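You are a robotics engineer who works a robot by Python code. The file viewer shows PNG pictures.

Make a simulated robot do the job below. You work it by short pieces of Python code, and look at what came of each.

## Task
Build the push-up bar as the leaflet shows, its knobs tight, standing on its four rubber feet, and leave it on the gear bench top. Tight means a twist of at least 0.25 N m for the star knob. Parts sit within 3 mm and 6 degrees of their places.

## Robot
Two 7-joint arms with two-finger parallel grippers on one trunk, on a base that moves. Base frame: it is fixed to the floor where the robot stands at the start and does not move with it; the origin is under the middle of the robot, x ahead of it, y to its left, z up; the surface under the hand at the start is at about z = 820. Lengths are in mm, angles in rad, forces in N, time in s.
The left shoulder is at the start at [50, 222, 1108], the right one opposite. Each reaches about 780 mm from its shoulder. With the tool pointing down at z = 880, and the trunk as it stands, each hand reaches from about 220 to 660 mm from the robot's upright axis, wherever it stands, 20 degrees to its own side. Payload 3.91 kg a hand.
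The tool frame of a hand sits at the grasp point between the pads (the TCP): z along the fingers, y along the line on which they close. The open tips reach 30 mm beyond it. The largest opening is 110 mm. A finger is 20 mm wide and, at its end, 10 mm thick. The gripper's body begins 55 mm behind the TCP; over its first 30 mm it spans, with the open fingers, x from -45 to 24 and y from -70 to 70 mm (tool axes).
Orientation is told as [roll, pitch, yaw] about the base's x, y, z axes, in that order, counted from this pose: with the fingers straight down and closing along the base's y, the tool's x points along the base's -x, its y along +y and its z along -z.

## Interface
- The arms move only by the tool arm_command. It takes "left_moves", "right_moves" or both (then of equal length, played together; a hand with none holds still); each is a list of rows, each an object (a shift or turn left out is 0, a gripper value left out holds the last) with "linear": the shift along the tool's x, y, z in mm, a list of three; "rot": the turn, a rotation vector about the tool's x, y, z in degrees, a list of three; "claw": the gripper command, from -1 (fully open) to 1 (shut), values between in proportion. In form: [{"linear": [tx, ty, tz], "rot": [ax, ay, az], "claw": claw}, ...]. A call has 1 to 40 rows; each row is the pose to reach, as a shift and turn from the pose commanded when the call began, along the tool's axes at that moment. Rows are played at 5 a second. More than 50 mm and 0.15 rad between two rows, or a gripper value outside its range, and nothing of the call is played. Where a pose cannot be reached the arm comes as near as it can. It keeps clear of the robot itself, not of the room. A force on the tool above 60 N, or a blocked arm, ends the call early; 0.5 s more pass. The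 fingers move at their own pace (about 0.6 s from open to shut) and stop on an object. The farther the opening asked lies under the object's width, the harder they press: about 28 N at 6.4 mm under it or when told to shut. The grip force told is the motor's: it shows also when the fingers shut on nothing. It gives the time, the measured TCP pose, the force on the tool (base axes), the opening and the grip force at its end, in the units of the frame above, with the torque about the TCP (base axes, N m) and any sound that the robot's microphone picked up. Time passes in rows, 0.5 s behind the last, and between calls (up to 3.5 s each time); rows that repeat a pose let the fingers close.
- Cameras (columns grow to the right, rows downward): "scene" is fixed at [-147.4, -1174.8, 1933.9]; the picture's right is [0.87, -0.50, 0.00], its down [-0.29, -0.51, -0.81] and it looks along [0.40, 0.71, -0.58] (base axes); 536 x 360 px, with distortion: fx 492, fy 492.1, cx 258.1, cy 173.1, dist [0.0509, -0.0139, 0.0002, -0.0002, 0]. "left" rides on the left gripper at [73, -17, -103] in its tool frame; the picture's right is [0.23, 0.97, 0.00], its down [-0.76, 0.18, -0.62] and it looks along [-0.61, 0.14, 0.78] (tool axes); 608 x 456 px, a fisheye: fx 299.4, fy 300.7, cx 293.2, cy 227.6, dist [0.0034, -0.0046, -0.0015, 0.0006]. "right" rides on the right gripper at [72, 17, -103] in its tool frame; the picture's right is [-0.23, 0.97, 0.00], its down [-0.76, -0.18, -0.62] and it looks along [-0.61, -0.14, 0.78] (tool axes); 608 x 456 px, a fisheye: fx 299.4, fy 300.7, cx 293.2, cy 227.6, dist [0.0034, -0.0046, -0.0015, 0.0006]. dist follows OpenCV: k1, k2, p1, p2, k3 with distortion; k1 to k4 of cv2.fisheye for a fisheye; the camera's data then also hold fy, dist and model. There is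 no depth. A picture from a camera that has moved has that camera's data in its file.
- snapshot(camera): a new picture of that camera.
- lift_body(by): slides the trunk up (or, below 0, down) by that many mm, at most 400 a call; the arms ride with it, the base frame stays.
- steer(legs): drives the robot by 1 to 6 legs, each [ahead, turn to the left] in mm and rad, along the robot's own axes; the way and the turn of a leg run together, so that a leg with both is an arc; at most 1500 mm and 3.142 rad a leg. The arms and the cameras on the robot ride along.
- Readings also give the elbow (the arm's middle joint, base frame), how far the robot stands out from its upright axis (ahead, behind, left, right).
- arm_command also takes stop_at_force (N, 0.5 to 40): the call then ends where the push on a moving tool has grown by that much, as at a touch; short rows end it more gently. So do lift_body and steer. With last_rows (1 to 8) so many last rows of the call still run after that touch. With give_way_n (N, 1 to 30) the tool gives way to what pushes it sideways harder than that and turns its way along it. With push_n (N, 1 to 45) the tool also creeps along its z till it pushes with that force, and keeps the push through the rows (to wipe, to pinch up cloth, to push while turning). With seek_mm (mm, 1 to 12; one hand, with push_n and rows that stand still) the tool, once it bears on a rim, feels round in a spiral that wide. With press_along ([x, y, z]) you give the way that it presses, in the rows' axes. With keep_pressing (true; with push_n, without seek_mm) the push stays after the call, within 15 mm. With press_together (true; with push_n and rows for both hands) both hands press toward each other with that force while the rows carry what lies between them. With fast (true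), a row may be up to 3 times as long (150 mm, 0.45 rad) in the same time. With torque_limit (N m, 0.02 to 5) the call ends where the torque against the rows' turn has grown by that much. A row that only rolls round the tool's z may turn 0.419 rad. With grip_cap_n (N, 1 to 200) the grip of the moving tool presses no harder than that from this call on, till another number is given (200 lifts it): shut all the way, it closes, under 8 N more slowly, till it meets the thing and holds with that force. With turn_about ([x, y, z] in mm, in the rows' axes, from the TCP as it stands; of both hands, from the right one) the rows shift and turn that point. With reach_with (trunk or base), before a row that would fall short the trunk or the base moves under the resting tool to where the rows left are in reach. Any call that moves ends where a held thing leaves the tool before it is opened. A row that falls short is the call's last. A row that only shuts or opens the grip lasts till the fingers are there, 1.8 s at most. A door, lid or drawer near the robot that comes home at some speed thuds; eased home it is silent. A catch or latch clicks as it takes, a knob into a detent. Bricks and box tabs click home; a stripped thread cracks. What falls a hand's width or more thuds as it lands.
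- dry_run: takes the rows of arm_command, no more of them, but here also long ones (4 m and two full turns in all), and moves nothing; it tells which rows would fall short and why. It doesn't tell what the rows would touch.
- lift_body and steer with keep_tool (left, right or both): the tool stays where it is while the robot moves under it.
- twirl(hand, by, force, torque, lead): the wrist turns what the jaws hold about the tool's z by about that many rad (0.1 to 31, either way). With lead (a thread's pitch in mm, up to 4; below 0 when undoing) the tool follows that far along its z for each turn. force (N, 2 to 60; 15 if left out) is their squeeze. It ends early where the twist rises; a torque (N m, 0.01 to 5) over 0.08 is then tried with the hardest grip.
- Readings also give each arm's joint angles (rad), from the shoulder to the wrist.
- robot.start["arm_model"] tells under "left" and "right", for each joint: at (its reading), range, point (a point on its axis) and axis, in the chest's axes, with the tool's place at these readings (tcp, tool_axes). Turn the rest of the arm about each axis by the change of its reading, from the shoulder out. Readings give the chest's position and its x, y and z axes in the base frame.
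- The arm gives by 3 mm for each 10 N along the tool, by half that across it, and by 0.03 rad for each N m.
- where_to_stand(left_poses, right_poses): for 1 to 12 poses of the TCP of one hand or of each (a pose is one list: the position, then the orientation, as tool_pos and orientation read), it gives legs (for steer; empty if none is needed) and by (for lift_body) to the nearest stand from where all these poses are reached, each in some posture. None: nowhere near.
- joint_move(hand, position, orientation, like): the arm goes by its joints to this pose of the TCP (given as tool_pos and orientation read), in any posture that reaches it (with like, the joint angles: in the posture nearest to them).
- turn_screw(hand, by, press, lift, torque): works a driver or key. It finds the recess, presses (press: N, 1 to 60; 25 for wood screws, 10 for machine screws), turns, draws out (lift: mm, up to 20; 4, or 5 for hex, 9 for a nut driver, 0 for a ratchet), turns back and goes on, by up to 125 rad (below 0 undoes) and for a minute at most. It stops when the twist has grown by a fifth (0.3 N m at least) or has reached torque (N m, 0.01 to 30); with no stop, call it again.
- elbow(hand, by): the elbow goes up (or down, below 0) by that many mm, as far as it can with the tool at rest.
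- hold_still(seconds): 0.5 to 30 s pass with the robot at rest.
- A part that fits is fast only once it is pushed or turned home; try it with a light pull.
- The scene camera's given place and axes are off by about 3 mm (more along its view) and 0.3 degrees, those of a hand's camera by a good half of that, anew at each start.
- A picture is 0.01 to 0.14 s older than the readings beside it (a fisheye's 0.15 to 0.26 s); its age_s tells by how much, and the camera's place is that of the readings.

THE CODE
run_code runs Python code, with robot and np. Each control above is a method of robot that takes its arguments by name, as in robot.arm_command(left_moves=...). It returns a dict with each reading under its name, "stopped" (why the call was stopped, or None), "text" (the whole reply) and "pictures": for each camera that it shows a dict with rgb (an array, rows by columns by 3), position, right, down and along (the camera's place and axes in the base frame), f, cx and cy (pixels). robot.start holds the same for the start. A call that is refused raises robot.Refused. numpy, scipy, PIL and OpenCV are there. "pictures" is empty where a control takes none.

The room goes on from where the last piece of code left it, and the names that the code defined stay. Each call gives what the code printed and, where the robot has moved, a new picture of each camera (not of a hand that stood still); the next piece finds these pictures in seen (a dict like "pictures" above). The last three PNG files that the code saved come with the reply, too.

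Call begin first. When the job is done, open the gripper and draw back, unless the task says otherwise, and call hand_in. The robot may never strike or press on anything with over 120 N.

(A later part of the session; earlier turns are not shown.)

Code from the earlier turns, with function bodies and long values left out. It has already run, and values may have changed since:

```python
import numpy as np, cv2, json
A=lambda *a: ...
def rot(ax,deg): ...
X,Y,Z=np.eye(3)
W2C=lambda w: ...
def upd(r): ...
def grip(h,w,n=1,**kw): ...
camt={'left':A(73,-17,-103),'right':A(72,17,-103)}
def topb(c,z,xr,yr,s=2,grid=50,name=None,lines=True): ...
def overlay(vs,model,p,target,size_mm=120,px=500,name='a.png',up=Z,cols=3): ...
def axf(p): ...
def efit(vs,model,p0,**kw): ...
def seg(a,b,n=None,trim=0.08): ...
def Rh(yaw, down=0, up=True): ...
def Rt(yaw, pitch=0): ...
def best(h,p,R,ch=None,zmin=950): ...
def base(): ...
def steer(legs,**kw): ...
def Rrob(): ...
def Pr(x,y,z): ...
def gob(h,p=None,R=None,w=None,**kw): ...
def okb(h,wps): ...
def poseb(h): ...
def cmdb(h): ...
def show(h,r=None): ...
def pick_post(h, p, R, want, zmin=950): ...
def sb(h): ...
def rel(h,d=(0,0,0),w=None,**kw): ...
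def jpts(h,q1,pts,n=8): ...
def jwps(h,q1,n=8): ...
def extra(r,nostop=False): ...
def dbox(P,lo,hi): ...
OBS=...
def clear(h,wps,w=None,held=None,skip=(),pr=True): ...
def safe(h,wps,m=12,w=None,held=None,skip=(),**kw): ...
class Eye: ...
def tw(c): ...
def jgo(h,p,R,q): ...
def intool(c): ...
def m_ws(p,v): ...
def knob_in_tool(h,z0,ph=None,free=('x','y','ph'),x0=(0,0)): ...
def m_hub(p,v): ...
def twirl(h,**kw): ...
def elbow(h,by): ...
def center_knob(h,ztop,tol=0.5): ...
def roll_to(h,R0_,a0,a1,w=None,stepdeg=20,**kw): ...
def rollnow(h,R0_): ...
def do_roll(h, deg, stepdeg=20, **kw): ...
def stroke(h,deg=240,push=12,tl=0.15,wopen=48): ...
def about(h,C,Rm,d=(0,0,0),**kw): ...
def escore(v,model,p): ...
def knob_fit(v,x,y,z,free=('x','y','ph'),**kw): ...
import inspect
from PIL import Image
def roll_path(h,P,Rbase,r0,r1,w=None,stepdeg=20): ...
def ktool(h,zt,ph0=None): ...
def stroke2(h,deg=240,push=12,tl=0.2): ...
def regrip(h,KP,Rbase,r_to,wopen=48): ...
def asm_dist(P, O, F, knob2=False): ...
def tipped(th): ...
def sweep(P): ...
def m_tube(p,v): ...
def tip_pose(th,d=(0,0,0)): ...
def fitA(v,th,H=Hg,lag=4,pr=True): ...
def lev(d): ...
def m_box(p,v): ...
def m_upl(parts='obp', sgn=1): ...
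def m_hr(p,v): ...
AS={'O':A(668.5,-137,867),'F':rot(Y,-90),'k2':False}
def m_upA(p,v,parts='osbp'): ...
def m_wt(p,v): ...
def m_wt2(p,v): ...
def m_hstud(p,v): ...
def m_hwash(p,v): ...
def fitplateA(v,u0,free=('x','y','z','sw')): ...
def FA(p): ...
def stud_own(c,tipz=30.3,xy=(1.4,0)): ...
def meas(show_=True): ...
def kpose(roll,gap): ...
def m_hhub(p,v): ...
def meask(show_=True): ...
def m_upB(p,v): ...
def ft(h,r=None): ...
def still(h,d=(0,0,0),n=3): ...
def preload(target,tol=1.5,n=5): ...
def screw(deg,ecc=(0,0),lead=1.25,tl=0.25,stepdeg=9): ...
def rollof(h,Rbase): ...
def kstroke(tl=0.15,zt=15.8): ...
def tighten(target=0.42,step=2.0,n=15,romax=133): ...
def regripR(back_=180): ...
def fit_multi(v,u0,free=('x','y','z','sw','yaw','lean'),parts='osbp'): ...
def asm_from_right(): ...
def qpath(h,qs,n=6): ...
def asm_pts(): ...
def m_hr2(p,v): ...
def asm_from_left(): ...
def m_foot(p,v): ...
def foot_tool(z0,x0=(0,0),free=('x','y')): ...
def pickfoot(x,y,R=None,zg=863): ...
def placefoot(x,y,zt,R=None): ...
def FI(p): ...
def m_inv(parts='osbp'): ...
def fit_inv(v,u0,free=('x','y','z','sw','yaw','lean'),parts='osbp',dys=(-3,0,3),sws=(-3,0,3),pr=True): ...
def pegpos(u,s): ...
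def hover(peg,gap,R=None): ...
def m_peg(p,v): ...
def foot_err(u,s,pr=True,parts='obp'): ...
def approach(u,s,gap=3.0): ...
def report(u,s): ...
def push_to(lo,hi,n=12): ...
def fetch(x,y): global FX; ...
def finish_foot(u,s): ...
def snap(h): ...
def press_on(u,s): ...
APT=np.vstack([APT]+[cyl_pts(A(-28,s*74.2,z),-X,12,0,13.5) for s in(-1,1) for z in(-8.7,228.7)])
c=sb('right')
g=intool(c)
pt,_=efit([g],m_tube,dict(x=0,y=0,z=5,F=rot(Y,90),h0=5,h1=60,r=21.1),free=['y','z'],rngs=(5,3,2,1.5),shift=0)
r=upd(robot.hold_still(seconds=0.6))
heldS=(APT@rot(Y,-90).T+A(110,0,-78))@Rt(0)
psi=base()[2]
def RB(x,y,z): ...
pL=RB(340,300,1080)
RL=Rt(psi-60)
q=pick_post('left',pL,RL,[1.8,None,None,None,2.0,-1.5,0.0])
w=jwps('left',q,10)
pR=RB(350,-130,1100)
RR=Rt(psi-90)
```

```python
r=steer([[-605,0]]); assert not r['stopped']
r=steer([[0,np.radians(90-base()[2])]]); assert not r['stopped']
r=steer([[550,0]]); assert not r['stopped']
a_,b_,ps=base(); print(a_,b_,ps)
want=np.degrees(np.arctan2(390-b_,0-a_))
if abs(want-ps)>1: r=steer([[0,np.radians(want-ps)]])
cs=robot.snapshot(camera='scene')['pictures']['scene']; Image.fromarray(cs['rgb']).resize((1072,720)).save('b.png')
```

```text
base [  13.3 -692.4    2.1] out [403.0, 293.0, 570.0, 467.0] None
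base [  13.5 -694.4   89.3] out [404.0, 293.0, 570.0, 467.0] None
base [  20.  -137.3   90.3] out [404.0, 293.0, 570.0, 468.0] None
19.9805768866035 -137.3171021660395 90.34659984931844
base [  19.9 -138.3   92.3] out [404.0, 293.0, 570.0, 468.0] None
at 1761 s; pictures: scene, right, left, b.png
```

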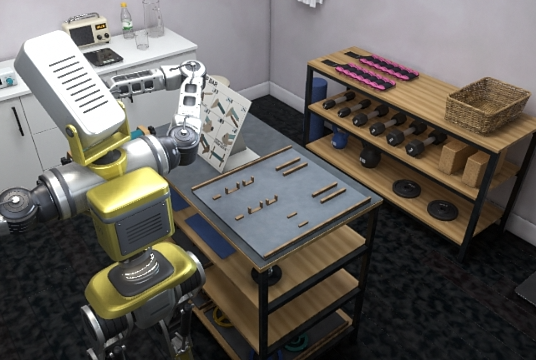

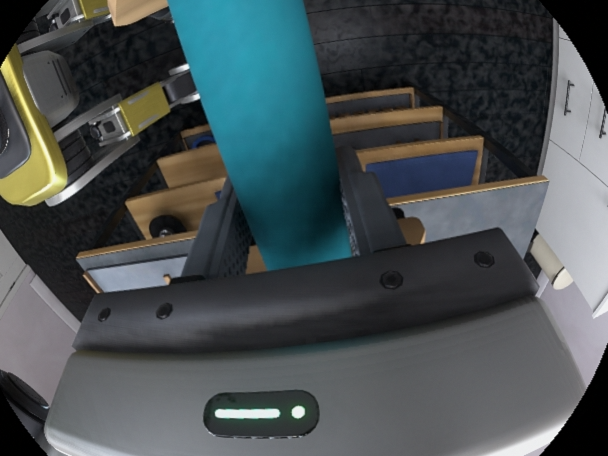

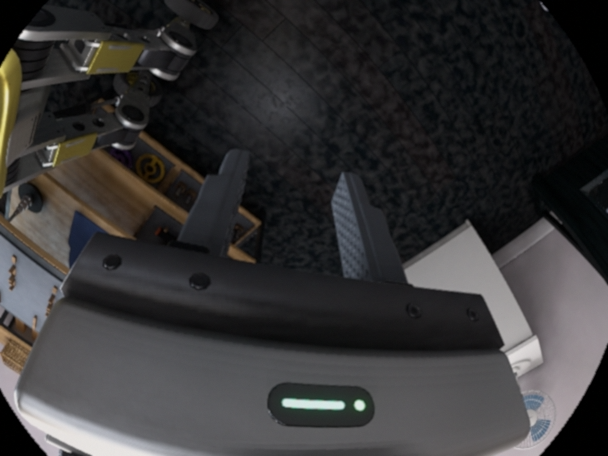

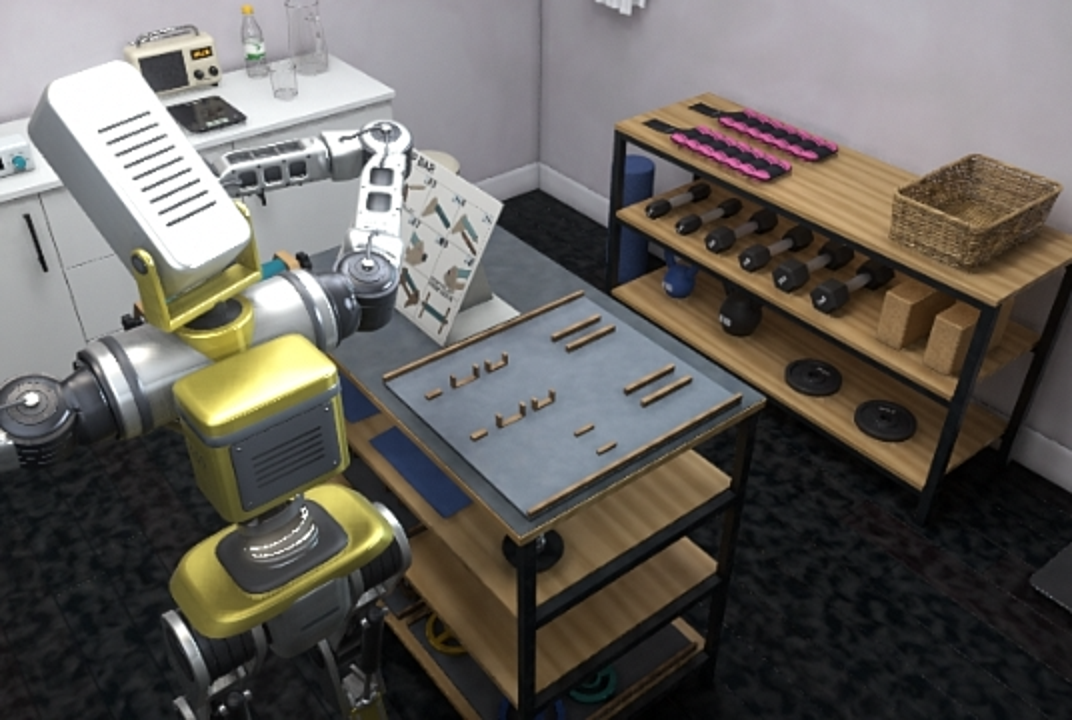

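```python
r=steer([[505,0]]); assert not r['stopped']
r=steer([[0,np.radians(0-base()[2])]]); print(r['stopped'])
show('right'); show('left')
cl=sb('left'); Image.fromarray(cl['rgb']).resize((1216,912)).save('a.png')
```

```text
base [ -1.5 370.2  91.8] out [405.0, 293.0, 570.0, 468.0] None
base [ -1.3 365.8  -0.9] out [404.0, 293.0, 570.0, 469.0] None
None
r pos [ 347.36  231.09 1080.8 ] F [-0.2 -0.4 -0.7] T [-0.05 -0.02 -0.02] w 40.9 g 28.0 elb [ 265.  -46. 1267.] q [ 1.9  0.7 -1.6  2.1 -1.3  1.6 -0.2]
l pos [ 343.54  662.87 1080.  ] F [-0.6 -0.6 -0.5] T [0.03 0.02 0.01] w 45.8 g 0.0 elb [ 142.  869. 1236.] q [ 2.1  1.3 -1.9  2.2  1.8 -1.7 -0.2]
at 1807 s; pictures: scene, right, left, a.png
```

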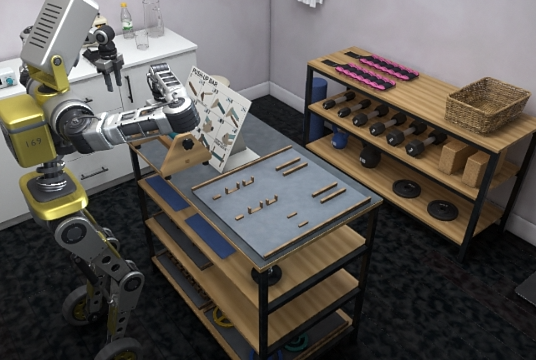

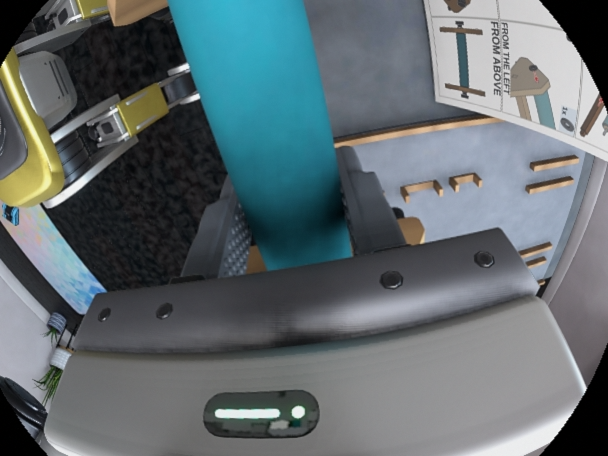

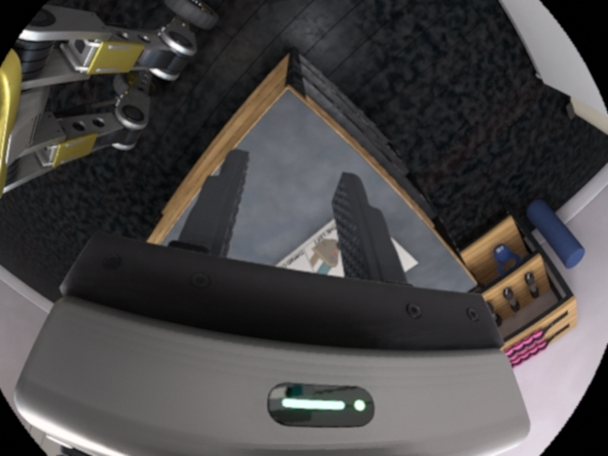

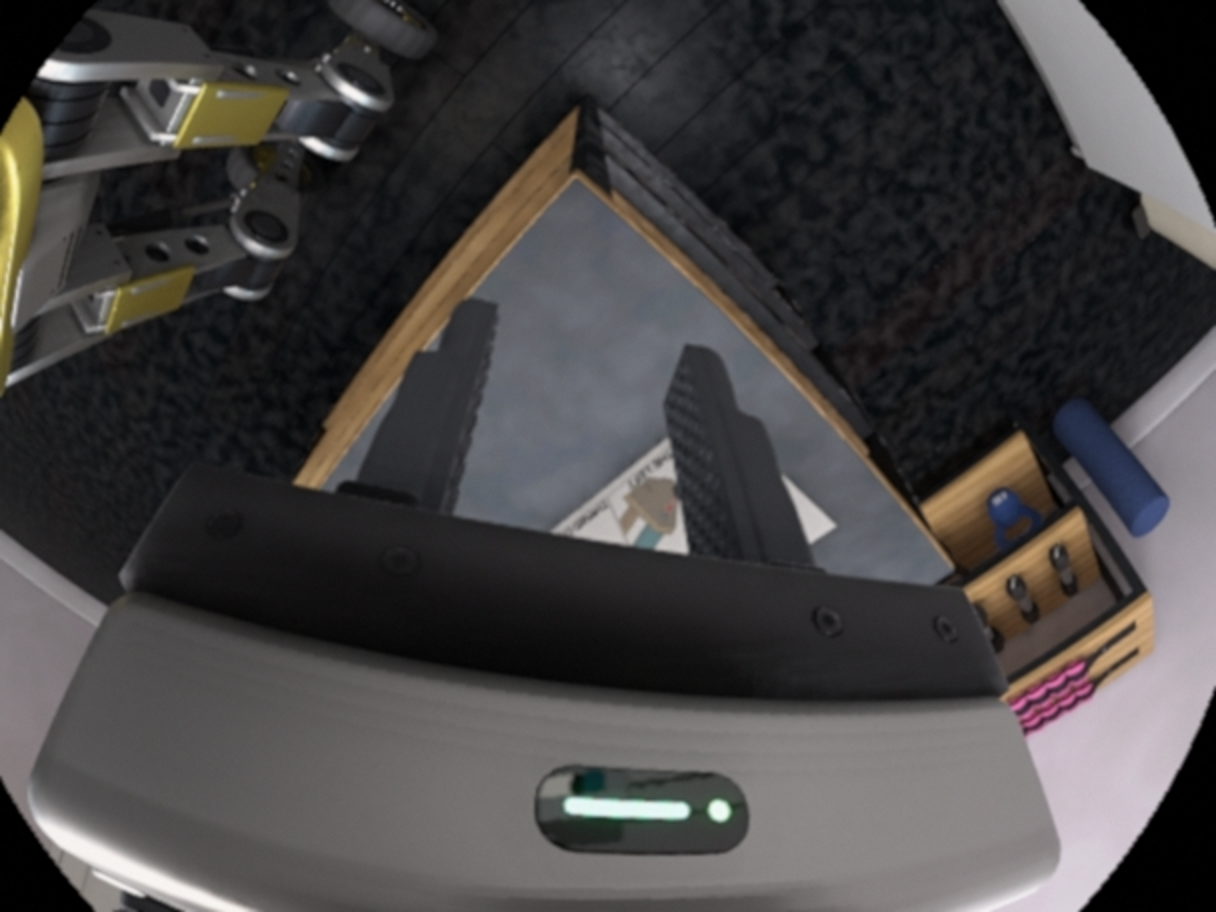

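```python
def asm_from_right2():
    p,R=cmdb('right'); M=R@Rt(0).T; AS['O']=p+M@A(110,0,-78); AS['F']=M@rot(Y,-90)
asm_from_right2(); OBS['asm']=lambda P:asm_dist(P,AS['O'],AS['F'],True)
Ry=Rh(-90,55,False); py=A(433,745,1020)-Ry@camt['left']; print(py,best('left',py,Ry))
safe('left',[(A(400,660,1040),Rt(-90),W2C(105)),(py,Ry)],m=20,w=105,astep=0.1)
cl=sb('left'); Image.fromarray(cl['rgb']).resize((1216,912)).save('b.png')
topb(tw(cl),820,(320,560),(160,680),s=2.5,grid=20,name='a.png',lines=False)
```

```text
[450.   626.12 977.5 ] [m0.83 q1 1.4 q5 -1.1 q6 1.2 q7 1.9 ez1175] [m0.79 q1 1.3 q5 2.0 q6 -1.2 q7 -1.2 ez1161] [m0.25 q1 -0.9 q5 -0.3 q6 0.8 q7 1.4 ez1300]
  clear {}
l pos [447.48 626.18 975.6 ] F [-0.3  0.2 -0.5] T [ 0.01  0.01 -0.01] w 105.7 g 0.1 elb [ 194.  853. 1190.] q [ 1.6  1.2 -1.8  1.7  2.2 -1.1 -1.3]
at 1811 s; pictures: scene, left, b.png, a.png
```

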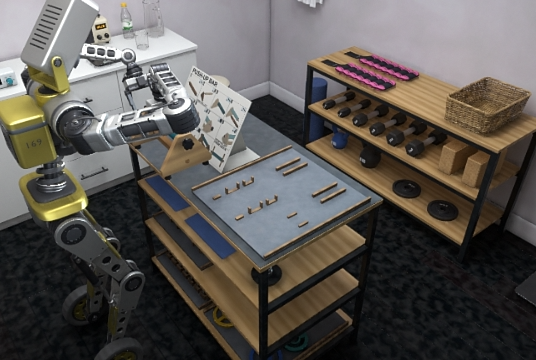

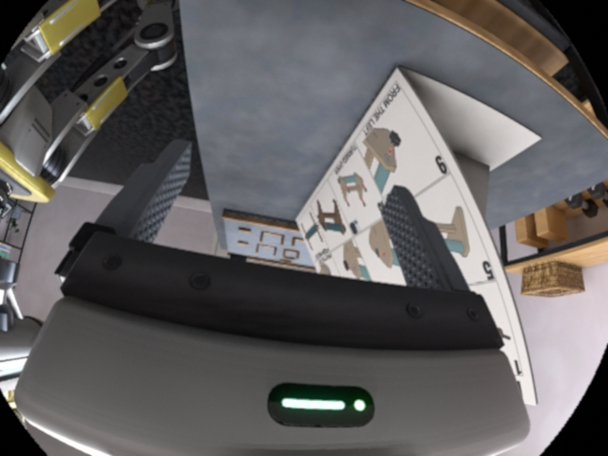

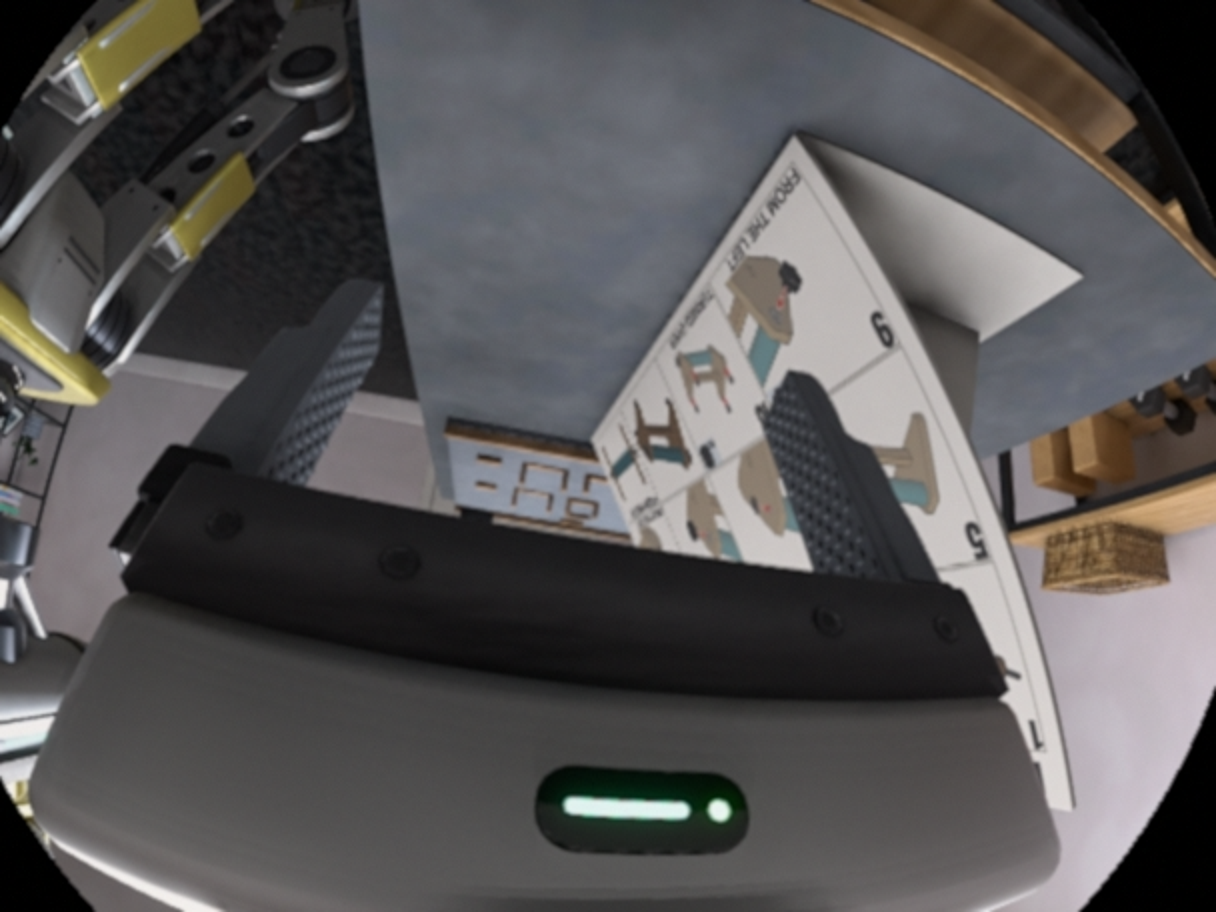

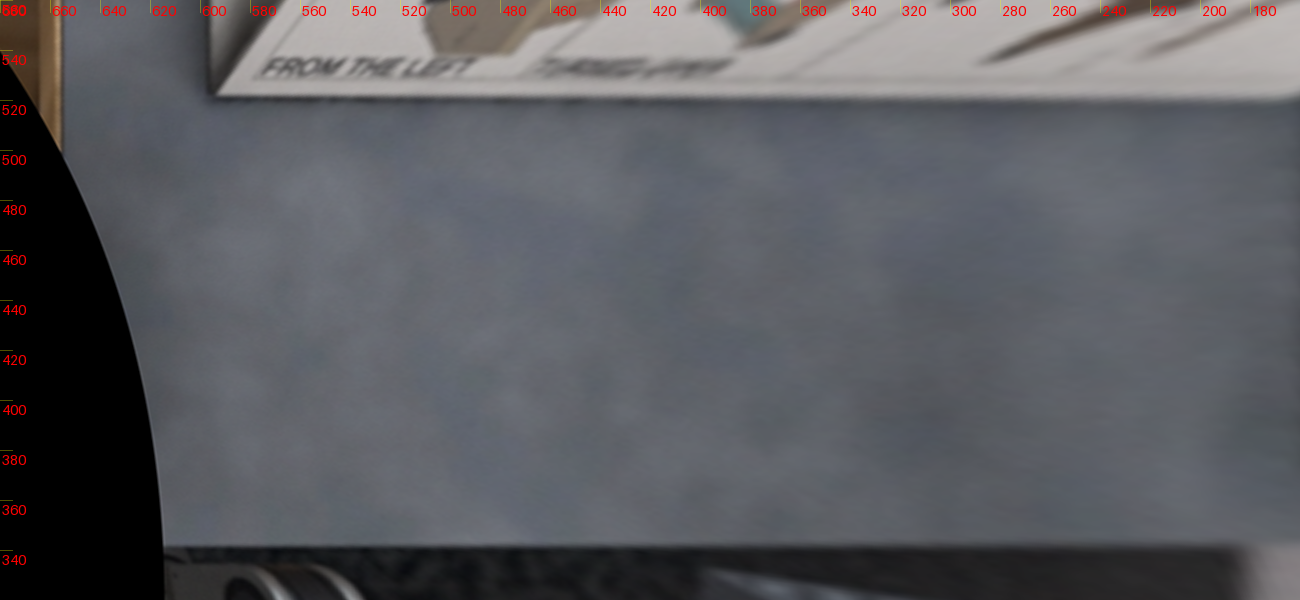

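```python
def m_strip(p,v):
    return [seg(A(p['e0'],250,820),A(p['e1'],590,820),16,0.02),seg(A(p['l0'],250,821.5),A(p['l1'],590,821.5),16,0.02)]
sp,_=efit([cl],m_strip,dict(e0=342,e1=342,l0=520,l1=521),free=['e0','e1','l0','l1'],rngs=(3,2,1.5),shift=0)
OBS['bench']=lambda P:dbox(P,(342,-305,0),(905,655,820)); OBS['tray']=lambda P:dbox(P,(370,-289,0),(850,148,841))
Rp0=Rt(-90+np.degrees(np.arctan2(-((sp['e1']+sp['l1'])-(sp['e0']+sp['l0']))/2,340)))
ac=(sp['e0']+sp['e1']+sp['l0']+sp['l1'])/4; print(ac)
safe('right',[(A(420,330,1060),Rp0),(A(ac-2,370,1010),Rp0),(A(ac-1,370,972),Rp0)],m=8,step=10,held=heldS,skip=('asm',)); asm_from_right2()
r=upd(robot.hold_still(seconds=1.0))
cl=sb('left'); Pt=poseb('right')[0]; show('right')
def fitup(v,u0,free=('x','y','z','sw'),parts='osbp'):
    o=[]; mdl=lambda p,vv:m_upA(p,vv,parts)
    for dx in (-3,0,3):
        for dz in (-3,0,3):
            p=dict(u0); p['x']+=dx; p['z']+=dz
            u,_=efit([v],mdl,p,free=list(free),rngs=(4,3,2,1.5),shift=0,verbose=False); o.append((escore(v,mdl,u),u))
    s_,u=max(o,key=lambda a:a[0]); O,F=FA(u); ftp=[O+F@A(-41.5,s*74.2,-8.7) for s in(-1,1)]
    print('  ',{k:round(float(u[k]),2) for k in u},'feet',ftp[0].round(1),ftp[1].round(1),'score %.1f'%s_); return u,ftp
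uN,fN=fitup(cl,dict(x=Pt[0],y=Pt[1]+127.4,z=Pt[2]-80,yaw=-90,sw=0,lean=0))
overlay([cl],lambda p,v:m_upA(uN,v)+m_strip(sp,v),None,A(431,480,870),300,900)
```

```text
e0=341.77(0.32) e1=341.58(0.22) l0=520.34(0.32) l1=521.41(0.22) | n [32] med 0.00 dv 0.0
431.276639906936
  clear {'bench': 32, 'leaf': 16}
r pos [429.87 369.51 970.  ] F [-1.1 -0.5 -0.8] T [-0.06 -0.    0.  ] w 40.9 g 28.5 elb [ 341.  100. 1210.] q [ 1.6  0.2 -1.8  1.6 -1.5  1.4 -0.2]
r pos [430.06 369.39 970.4 ] F [ 0.4 -0.6 -0.5] T [-0.   -0.01  0.  ] w 40.9 g 27.8 elb [ 341.  100. 1210.] q [ 1.6  0.2 -1.8  1.6 -1.5  1.4 -0.2]
   {'x': 430.2, 'y': 496.03, 'z': 883.53, 'yaw': -90.0, 'sw': -0.45, 'lean': 0.0} feet [355.7 487.3 842.6] [504.1 487.3 841.5] score 5.3
at 1818 s; pictures: scene, right, a.png
```

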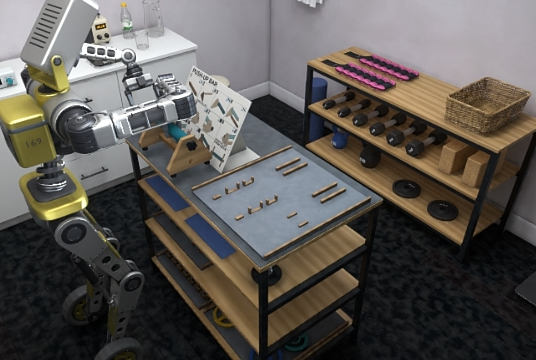

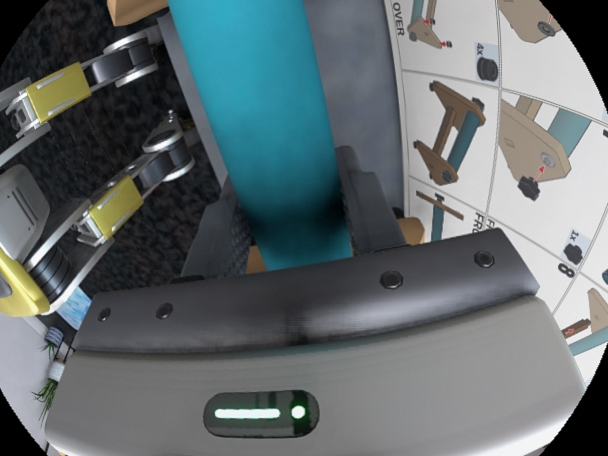

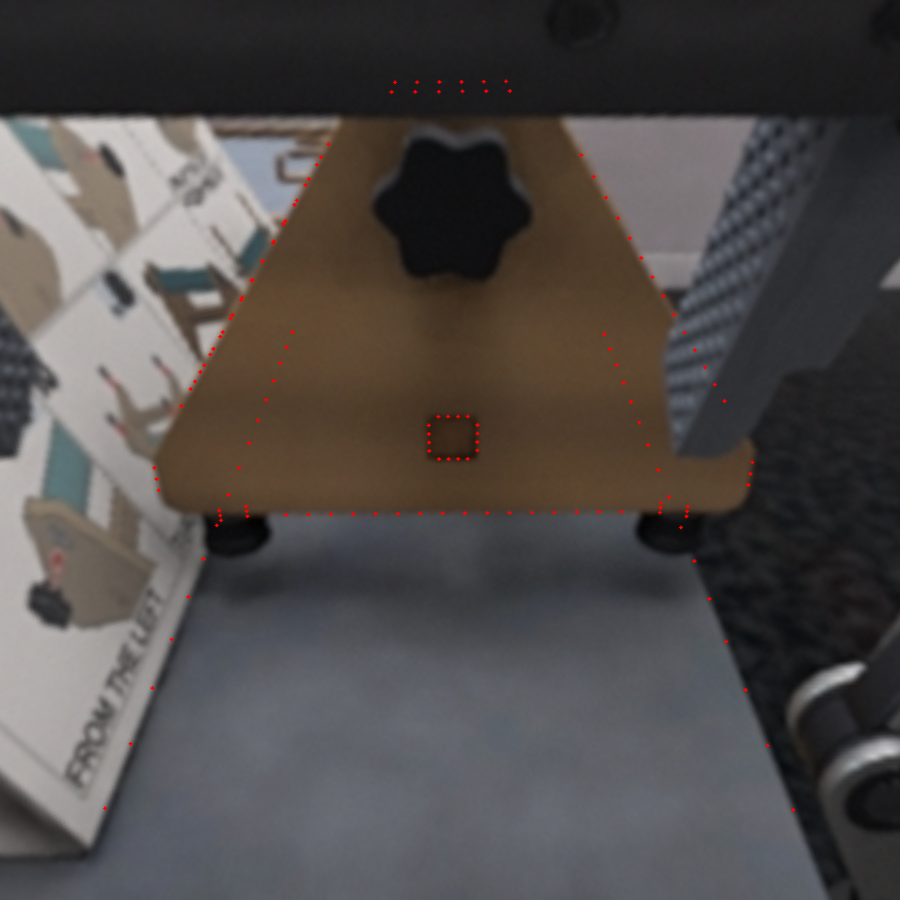

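```python
c=sb('right'); g=intool(c)
pt,_=efit([g],m_tube,dict(x=0,y=0,z=5,F=rot(Y,90),h0=-65,h1=10,r=21.1,ry=0,rx=0),free=['y','z','ry','rx'],rngs=(7,5,3,2,1.5),shift=0)
O,F=axf(pt); print(c['T'][1]@F[:,2], c['T'][0]+c['T'][1]@O)
uN2,fN=fitup(cl,uN,free=('x','y','z','sw','lean','yaw'))
overlay([g],m_tube,pt,A(20,0,5),140,600,up=X)
```

```text
y=-0.09(10.56) z=4.97(28.09) ry=0.21(28.10) rx=0.55(10.84) | n [2] med 0.00 dv 0.0
[-0.  1.  0.] [429.08 370.   965.82]
   {'x': 430.26, 'y': 495.82, 'z': 883.7, 'yaw': -90.39, 'sw': -0.57, 'lean': 1.0} feet [355.6 488.3 842.8] [504.  487.4 841.3] score 4.9
at 1818 s; pictures: scene, a.png
```

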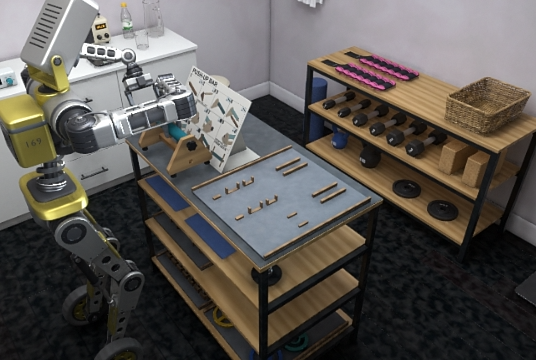

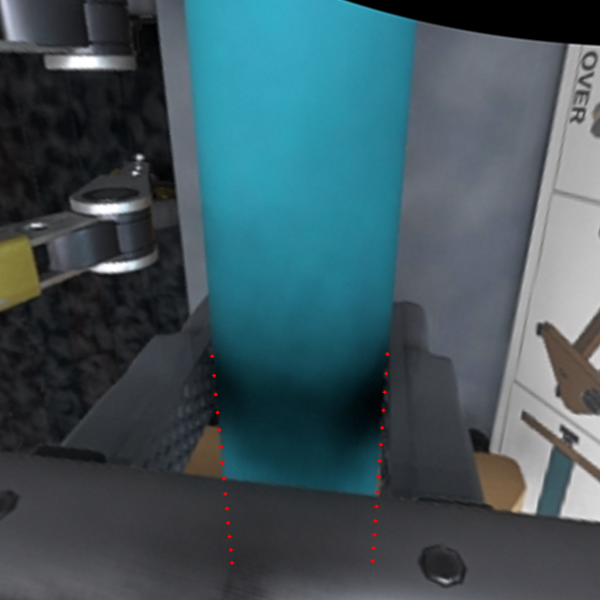

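```python
pt,_=efit([g],m_tube,dict(x=0,y=0,z=5,F=rot(Y,90),h0=12,h1=72,r=21.1,ry=0,rx=0),free=['y','z','ry','rx'],rngs=(7,5,3,2,1.5),shift=0)
O,F=axf(pt); print(c['T'][1]@F[:,2], c['T'][0]+c['T'][1]@O)
overlay([g],m_tube,pt,A(20,0,5),140,600,up=X)
cs=robot.snapshot(camera='scene')['pictures']['scene']; Image.fromarray(cs['rgb'][80:210,110:280]).resize((1020,780),Image.BICUBIC).save('b.png')
```

```text
y=0.07(0.14) z=4.94(0.57) ry=-0.55(0.63) rx=-0.01(0.16) | n [22] med 0.03 dv 0.0
[ 0.01  1.   -0.01] [429.24 370.   965.84]
at 1818 s; pictures: a.png, b.png
```

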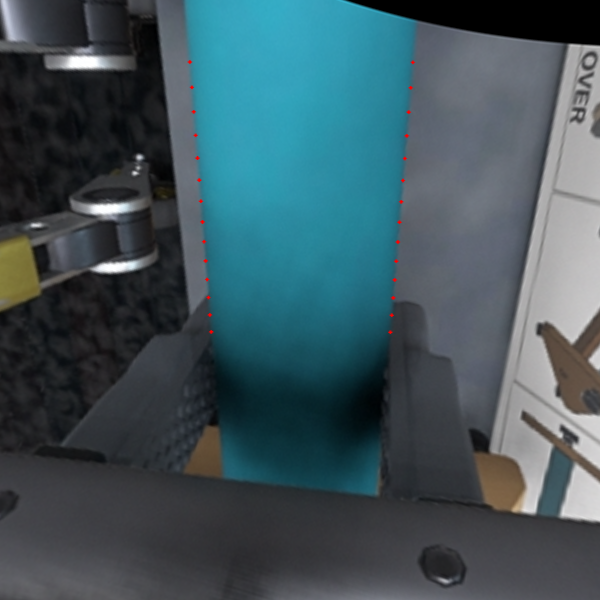

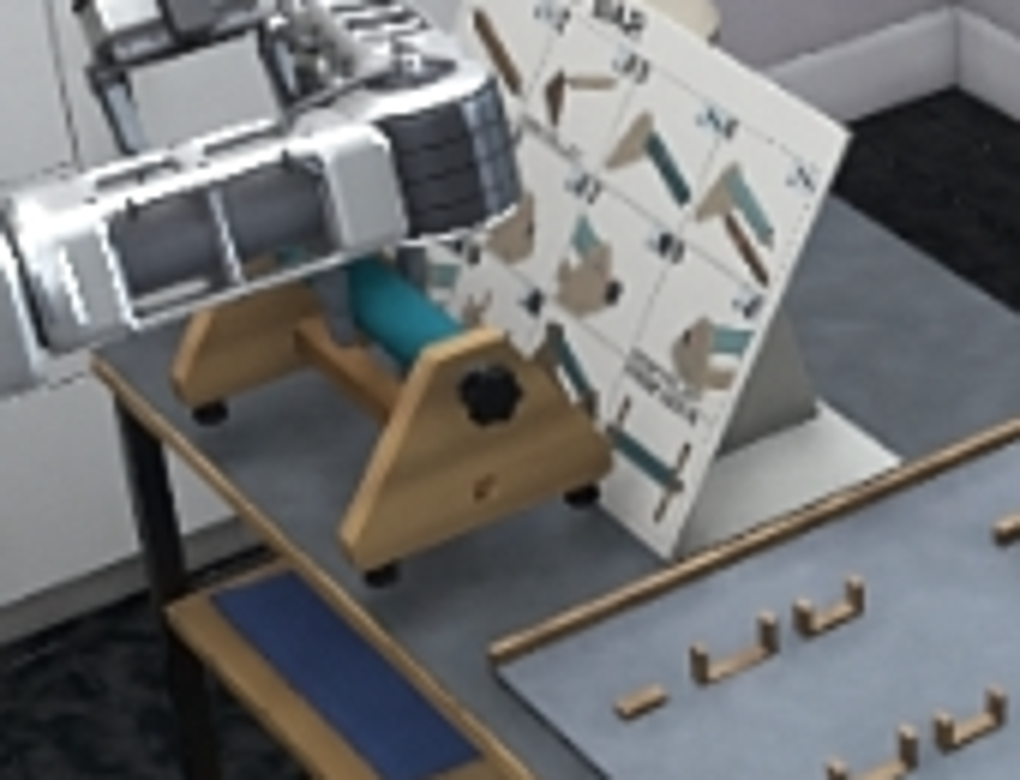

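```python
print((c['T'][1]@F[:,2]).round(4).tolist())
p,R=cmdb('right'); R=rot(X,0.5)@rot(Z,0.25)@R
gob('right',p+A(1.8,0,-15),R,step=2,stop_at_force=3); asm_from_right2()
def check_place():
    global uN
    cl=sb('left'); c=sb('right'); g=intool(c)
    pt,_=efit([g],m_tube,dict(x=0,y=0,z=5,F=rot(Y,90),h0=12,h1=72,r=21.1,ry=0,rx=0),free=['y','z','ry','rx'],rngs=(4,3,2,1.5),shift=0,verbose=False)
    O,F=axf(pt); d=c['T'][1]@F[:,2]; M=c['T'][0]+c['T'][1]@O
    sp,_=efit([cl],m_strip,dict(e0=342,e1=342,l0=520.5,l1=521),free=['e1','l1'],rngs=(3,2,1.5),shift=0,verbose=False)
    u0=dict(uN); u0['z']=c['T'][0][2]-86; u0['x']=M[0]+0.5
    uN,fN=fitup(cl,u0)
    print('  sleeve mid',M,'dir',d.round(4).tolist(),'edge %.1f leaflet %.1f'%(sp['e1'],sp['l1']),'margins %.1f %.1f'%(fN[0][0]-11.9-sp['e1'],sp['l1']-fN[1][0]-11.9))
    overlay([cl],None,None,A(431,480,850),260,1000); return fN,sp,d
fN,sp,d=check_place()
```

```text
[0.0052, 0.9999, -0.0107]
r pos [431.78 369.47 954.1 ] F [ 0.1 -0.1 -0.7] T [-0.03 -0.02 -0.01] w 40.9 g 27.7 elb [ 344.   99. 1206.] q [ 1.6  0.2 -1.8  1.6 -1.5  1.4 -0.2]
   {'x': 430.24, 'y': 496.93, 'z': 869.53, 'yaw': -90.0, 'sw': 0.17, 'lean': 0.0} feet [356.2 488.2 827.8] [504.6 488.2 828.2] score 6.3
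  sleeve mid [431.08 370.34 950.18] dir [-0.0018, 1.0, -0.0059] edge 341.4 leaflet 521.2 margins 2.8 4.7
at 1821 s; pictures: scene, right, a.png
```

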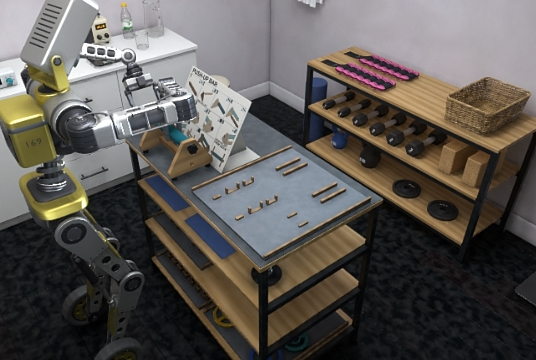

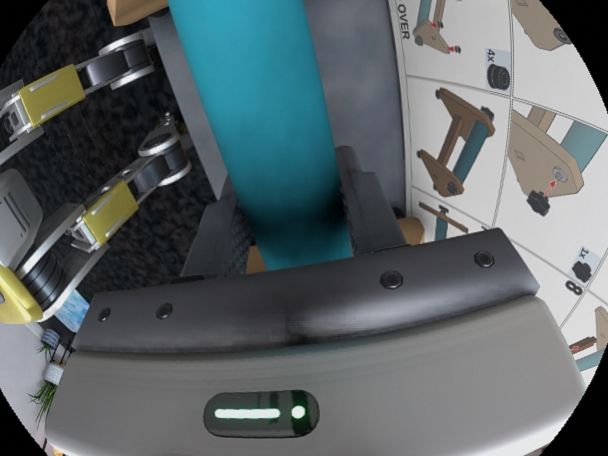

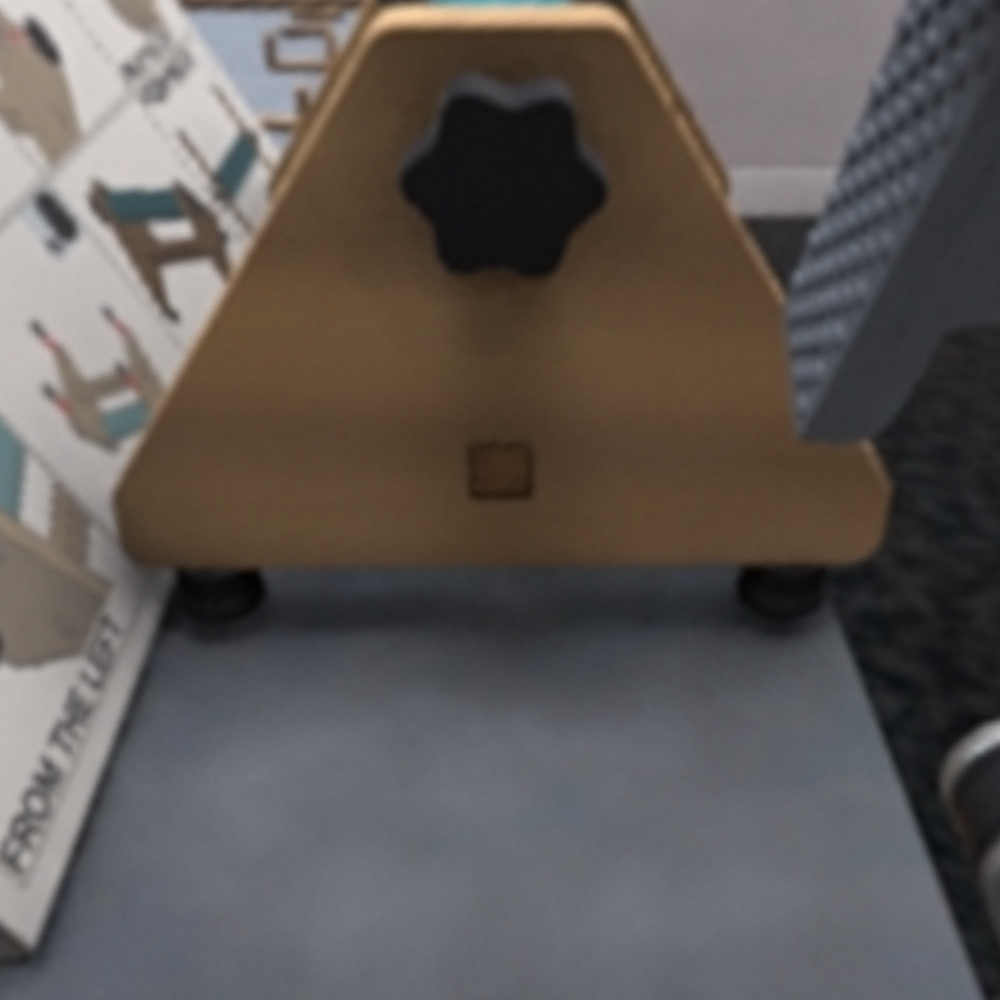

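```python
r=upd(robot.hold_still(seconds=0.8)); Fz0=ft('right')[0][2]
rel('right',(0.6,0,-4),step=1,stop_at_force=3,quiet=True)
for i in range(14):
    still('right',(0,0,-0.8)); F,T_=ft('right'); print(poseb('right')[0],F.round(1),T_)
    if F[2]-Fz0>6.0: break
fN,sp,d=check_place()
```

```text
[433.04 370.61 949.7 ] [-0.9  0.  -0.3] [-0.08  0.03 -0.01]
[433.04 370.61 949.8 ] [-0.2  1.1 -0.9] [-0.1   0.03  0.02]
[432.66 370.76 950.  ] [-2.6  0.2  0.5] [-0.07  0.03 -0.04]
[433.01 370.41 949.5 ] [-1.5 -0.1  0.8] [-0.03 -0.03 -0.04]
[431.6  371.91 947.3 ] [-0.2 -0.3 -0.4] [ 0.03 -0.   -0.01]
[430.94 370.78 947.2 ] [-0.8  0.   3. ] [-0.01 -0.02 -0.03]
[430.85 370.8  947.1 ] [-0.1  0.8  1.7] [0.   0.02 0.01]
[430.78 370.3  947.  ] [0.4 1.9 4.9] [-0.03 -0.02 -0.05]
[430.78 370.3  947.  ] [-1.5 -0.9  6.7] [-0.04 -0.    0.  ]
   {'x': 430.68, 'y': 498.76, 'z': 863.53, 'yaw': -90.0, 'sw': 0.31, 'lean': 0.0} feet [356.7 490.1 821.6] [505.1 490.1 822.4] score 6.8
  sleeve mid [431.07 370.98 942.85] dir [-0.0008, 1.0, -0.0034] edge 340.9 leaflet 522.1 margins 3.9 5.1
at 1831 s; pictures: scene, right, a.png
```

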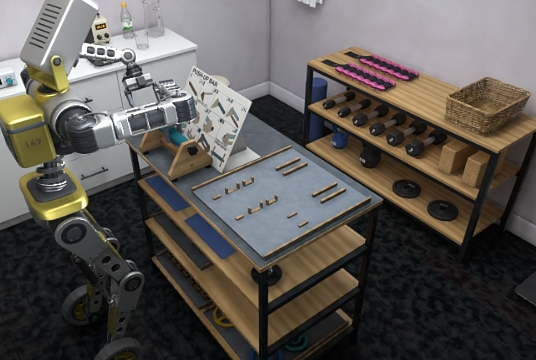

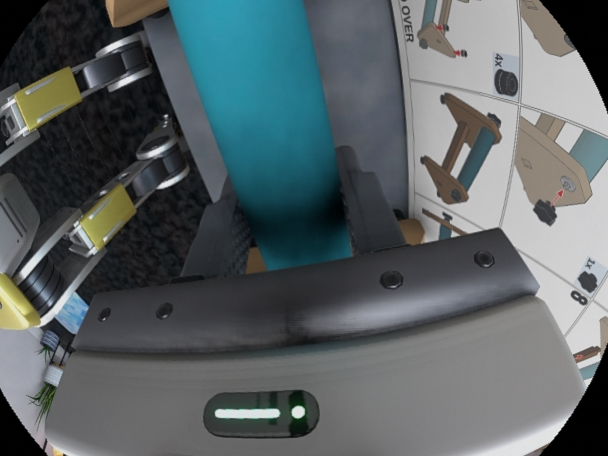

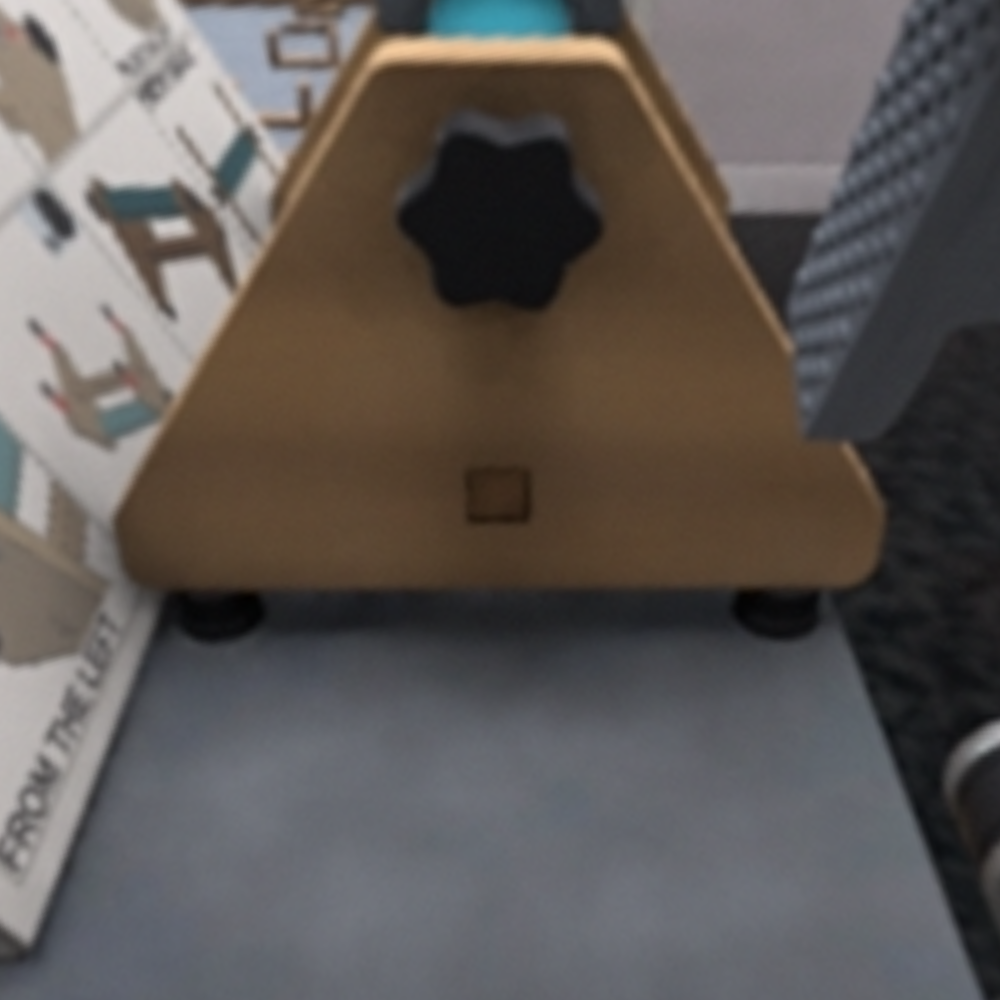

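```python
grip('right',45,quiet=True); r=upd(robot.hold_still(seconds=0.6)); extra(r); grip('right',70,quiet=True)
rel('right',(0,0,75),step=6,stop_at_force=4)
cl=sb('left'); uN,fN=fitup(cl,uN)
AS['O']=A(431,261,863); AS['F']=rot(Z,-90)@rot(Y,-90)
Rz_=Rh(90,50,False); pz=A(440,30,985)-Rz_@camt['right']; print(pz,best('right',pz,Rz_))
wps=[(A(420,250,1050),Rt(-45),W2C(105)),(A(410,170,1040),Rt(10)),(A(410,130,1020),Rt(70)),(pz,Rz_)]
print(clear('right',wps,w=105),okb('right',wps))
```

```text
r pos [ 429.49  370.47 1019.4 ] F [-0.6 -0.5  0.7] T [-0.03 -0.02 -0.01] w 70.1 g 0.1 elb [ 337.   96. 1236.] q [ 1.7  0.2 -1.7  1.6 -1.4  1.5 -0.3]
   {'x': 430.78, 'y': 498.64, 'z': 863.58, 'yaw': -90.0, 'sw': 0.45, 'lean': 0.0} feet [356.9 489.9 821.5] [505.3 489.9 822.7] score 6.5
[457.   151.36 952.38] [m0.91 q1 1.3 q5 -1.1 q6 1.1 q7 1.9 ez1149] [m0.83 q1 1.2 q5 2.0 q6 -1.1 q7 -1.2 ez1136] [m0.12 q1 1.9 q5 -1.7 q6 -1.5 q7 -2.7 ez1283]
  clear {'leaf': 51, 'asm': 39}
   dry: right hand would fall short: row 6, 7, 8 (row 6: joint 7 at its end (1 is at the shoulder); short by 15.0 mm and 0.349 rad; another posture of the arm reaches the last pose; with reach_with the robot looks for a place from which the rows are in reach)
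39.0842090169721 False
at 1838 s; pictures: scene, right
```

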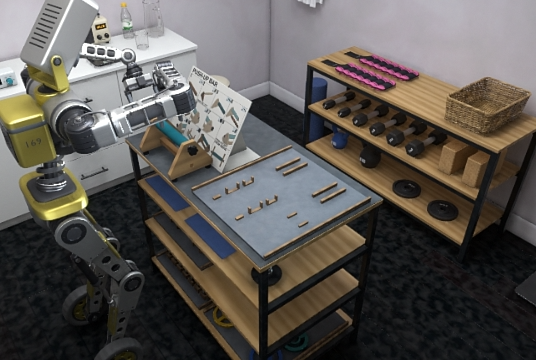

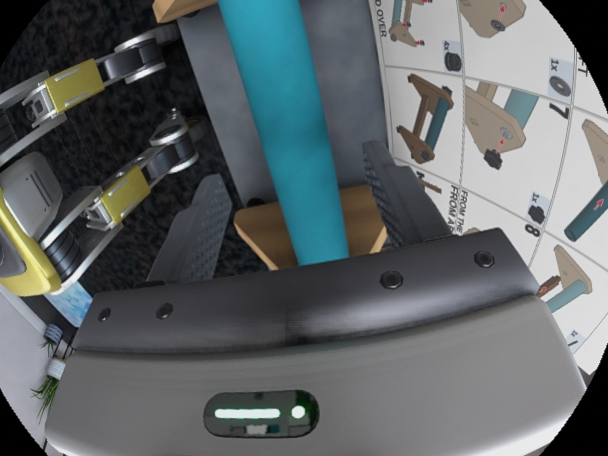

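```python
from PIL import Image
for c in ['scene','left','right']:
    p = robot.snapshot(camera=c)['pictures'][c]
    im = Image.fromarray(p['rgb'].astype('uint8'))
    im = im.resize((im.width*2, im.height*2), Image.LANCZOS)
    im.save(f'fin_{c}.png')
print(OBS)
```

```text
{'bench': <function <lambda> at 0x7f4bdc0be480>, 'leaf': <function dleaf at 0x7f4bdc1f8ae0>, 'rim': <function <lambda> at 0x7f4bdc1f8c20>, 'cradles': <function boxes.<locals>.<lambda> at 0x7f4bdc207ba0>, 'feet': <function <lambda> at 0x7f4bdc257f60>, 'railsL': <function boxes.<locals>.<lambda> at 0x7f4bdc1f8040>, 'restsR': <function boxes.<locals>.<lambda> at 0x7f4bdc1f85e0>, 'blocks': <function boxes.<locals>.<lambda> at 0x7f4bdc1f8860>, 'asm': <function <lambda> at 0x7f4bdc0bf2e0>, 'tray': <function <lambda> at 0x7f4bdc1f8d60>}
at 1838 s; pictures: fin_scene.png, fin_left.png, fin_right.png
```

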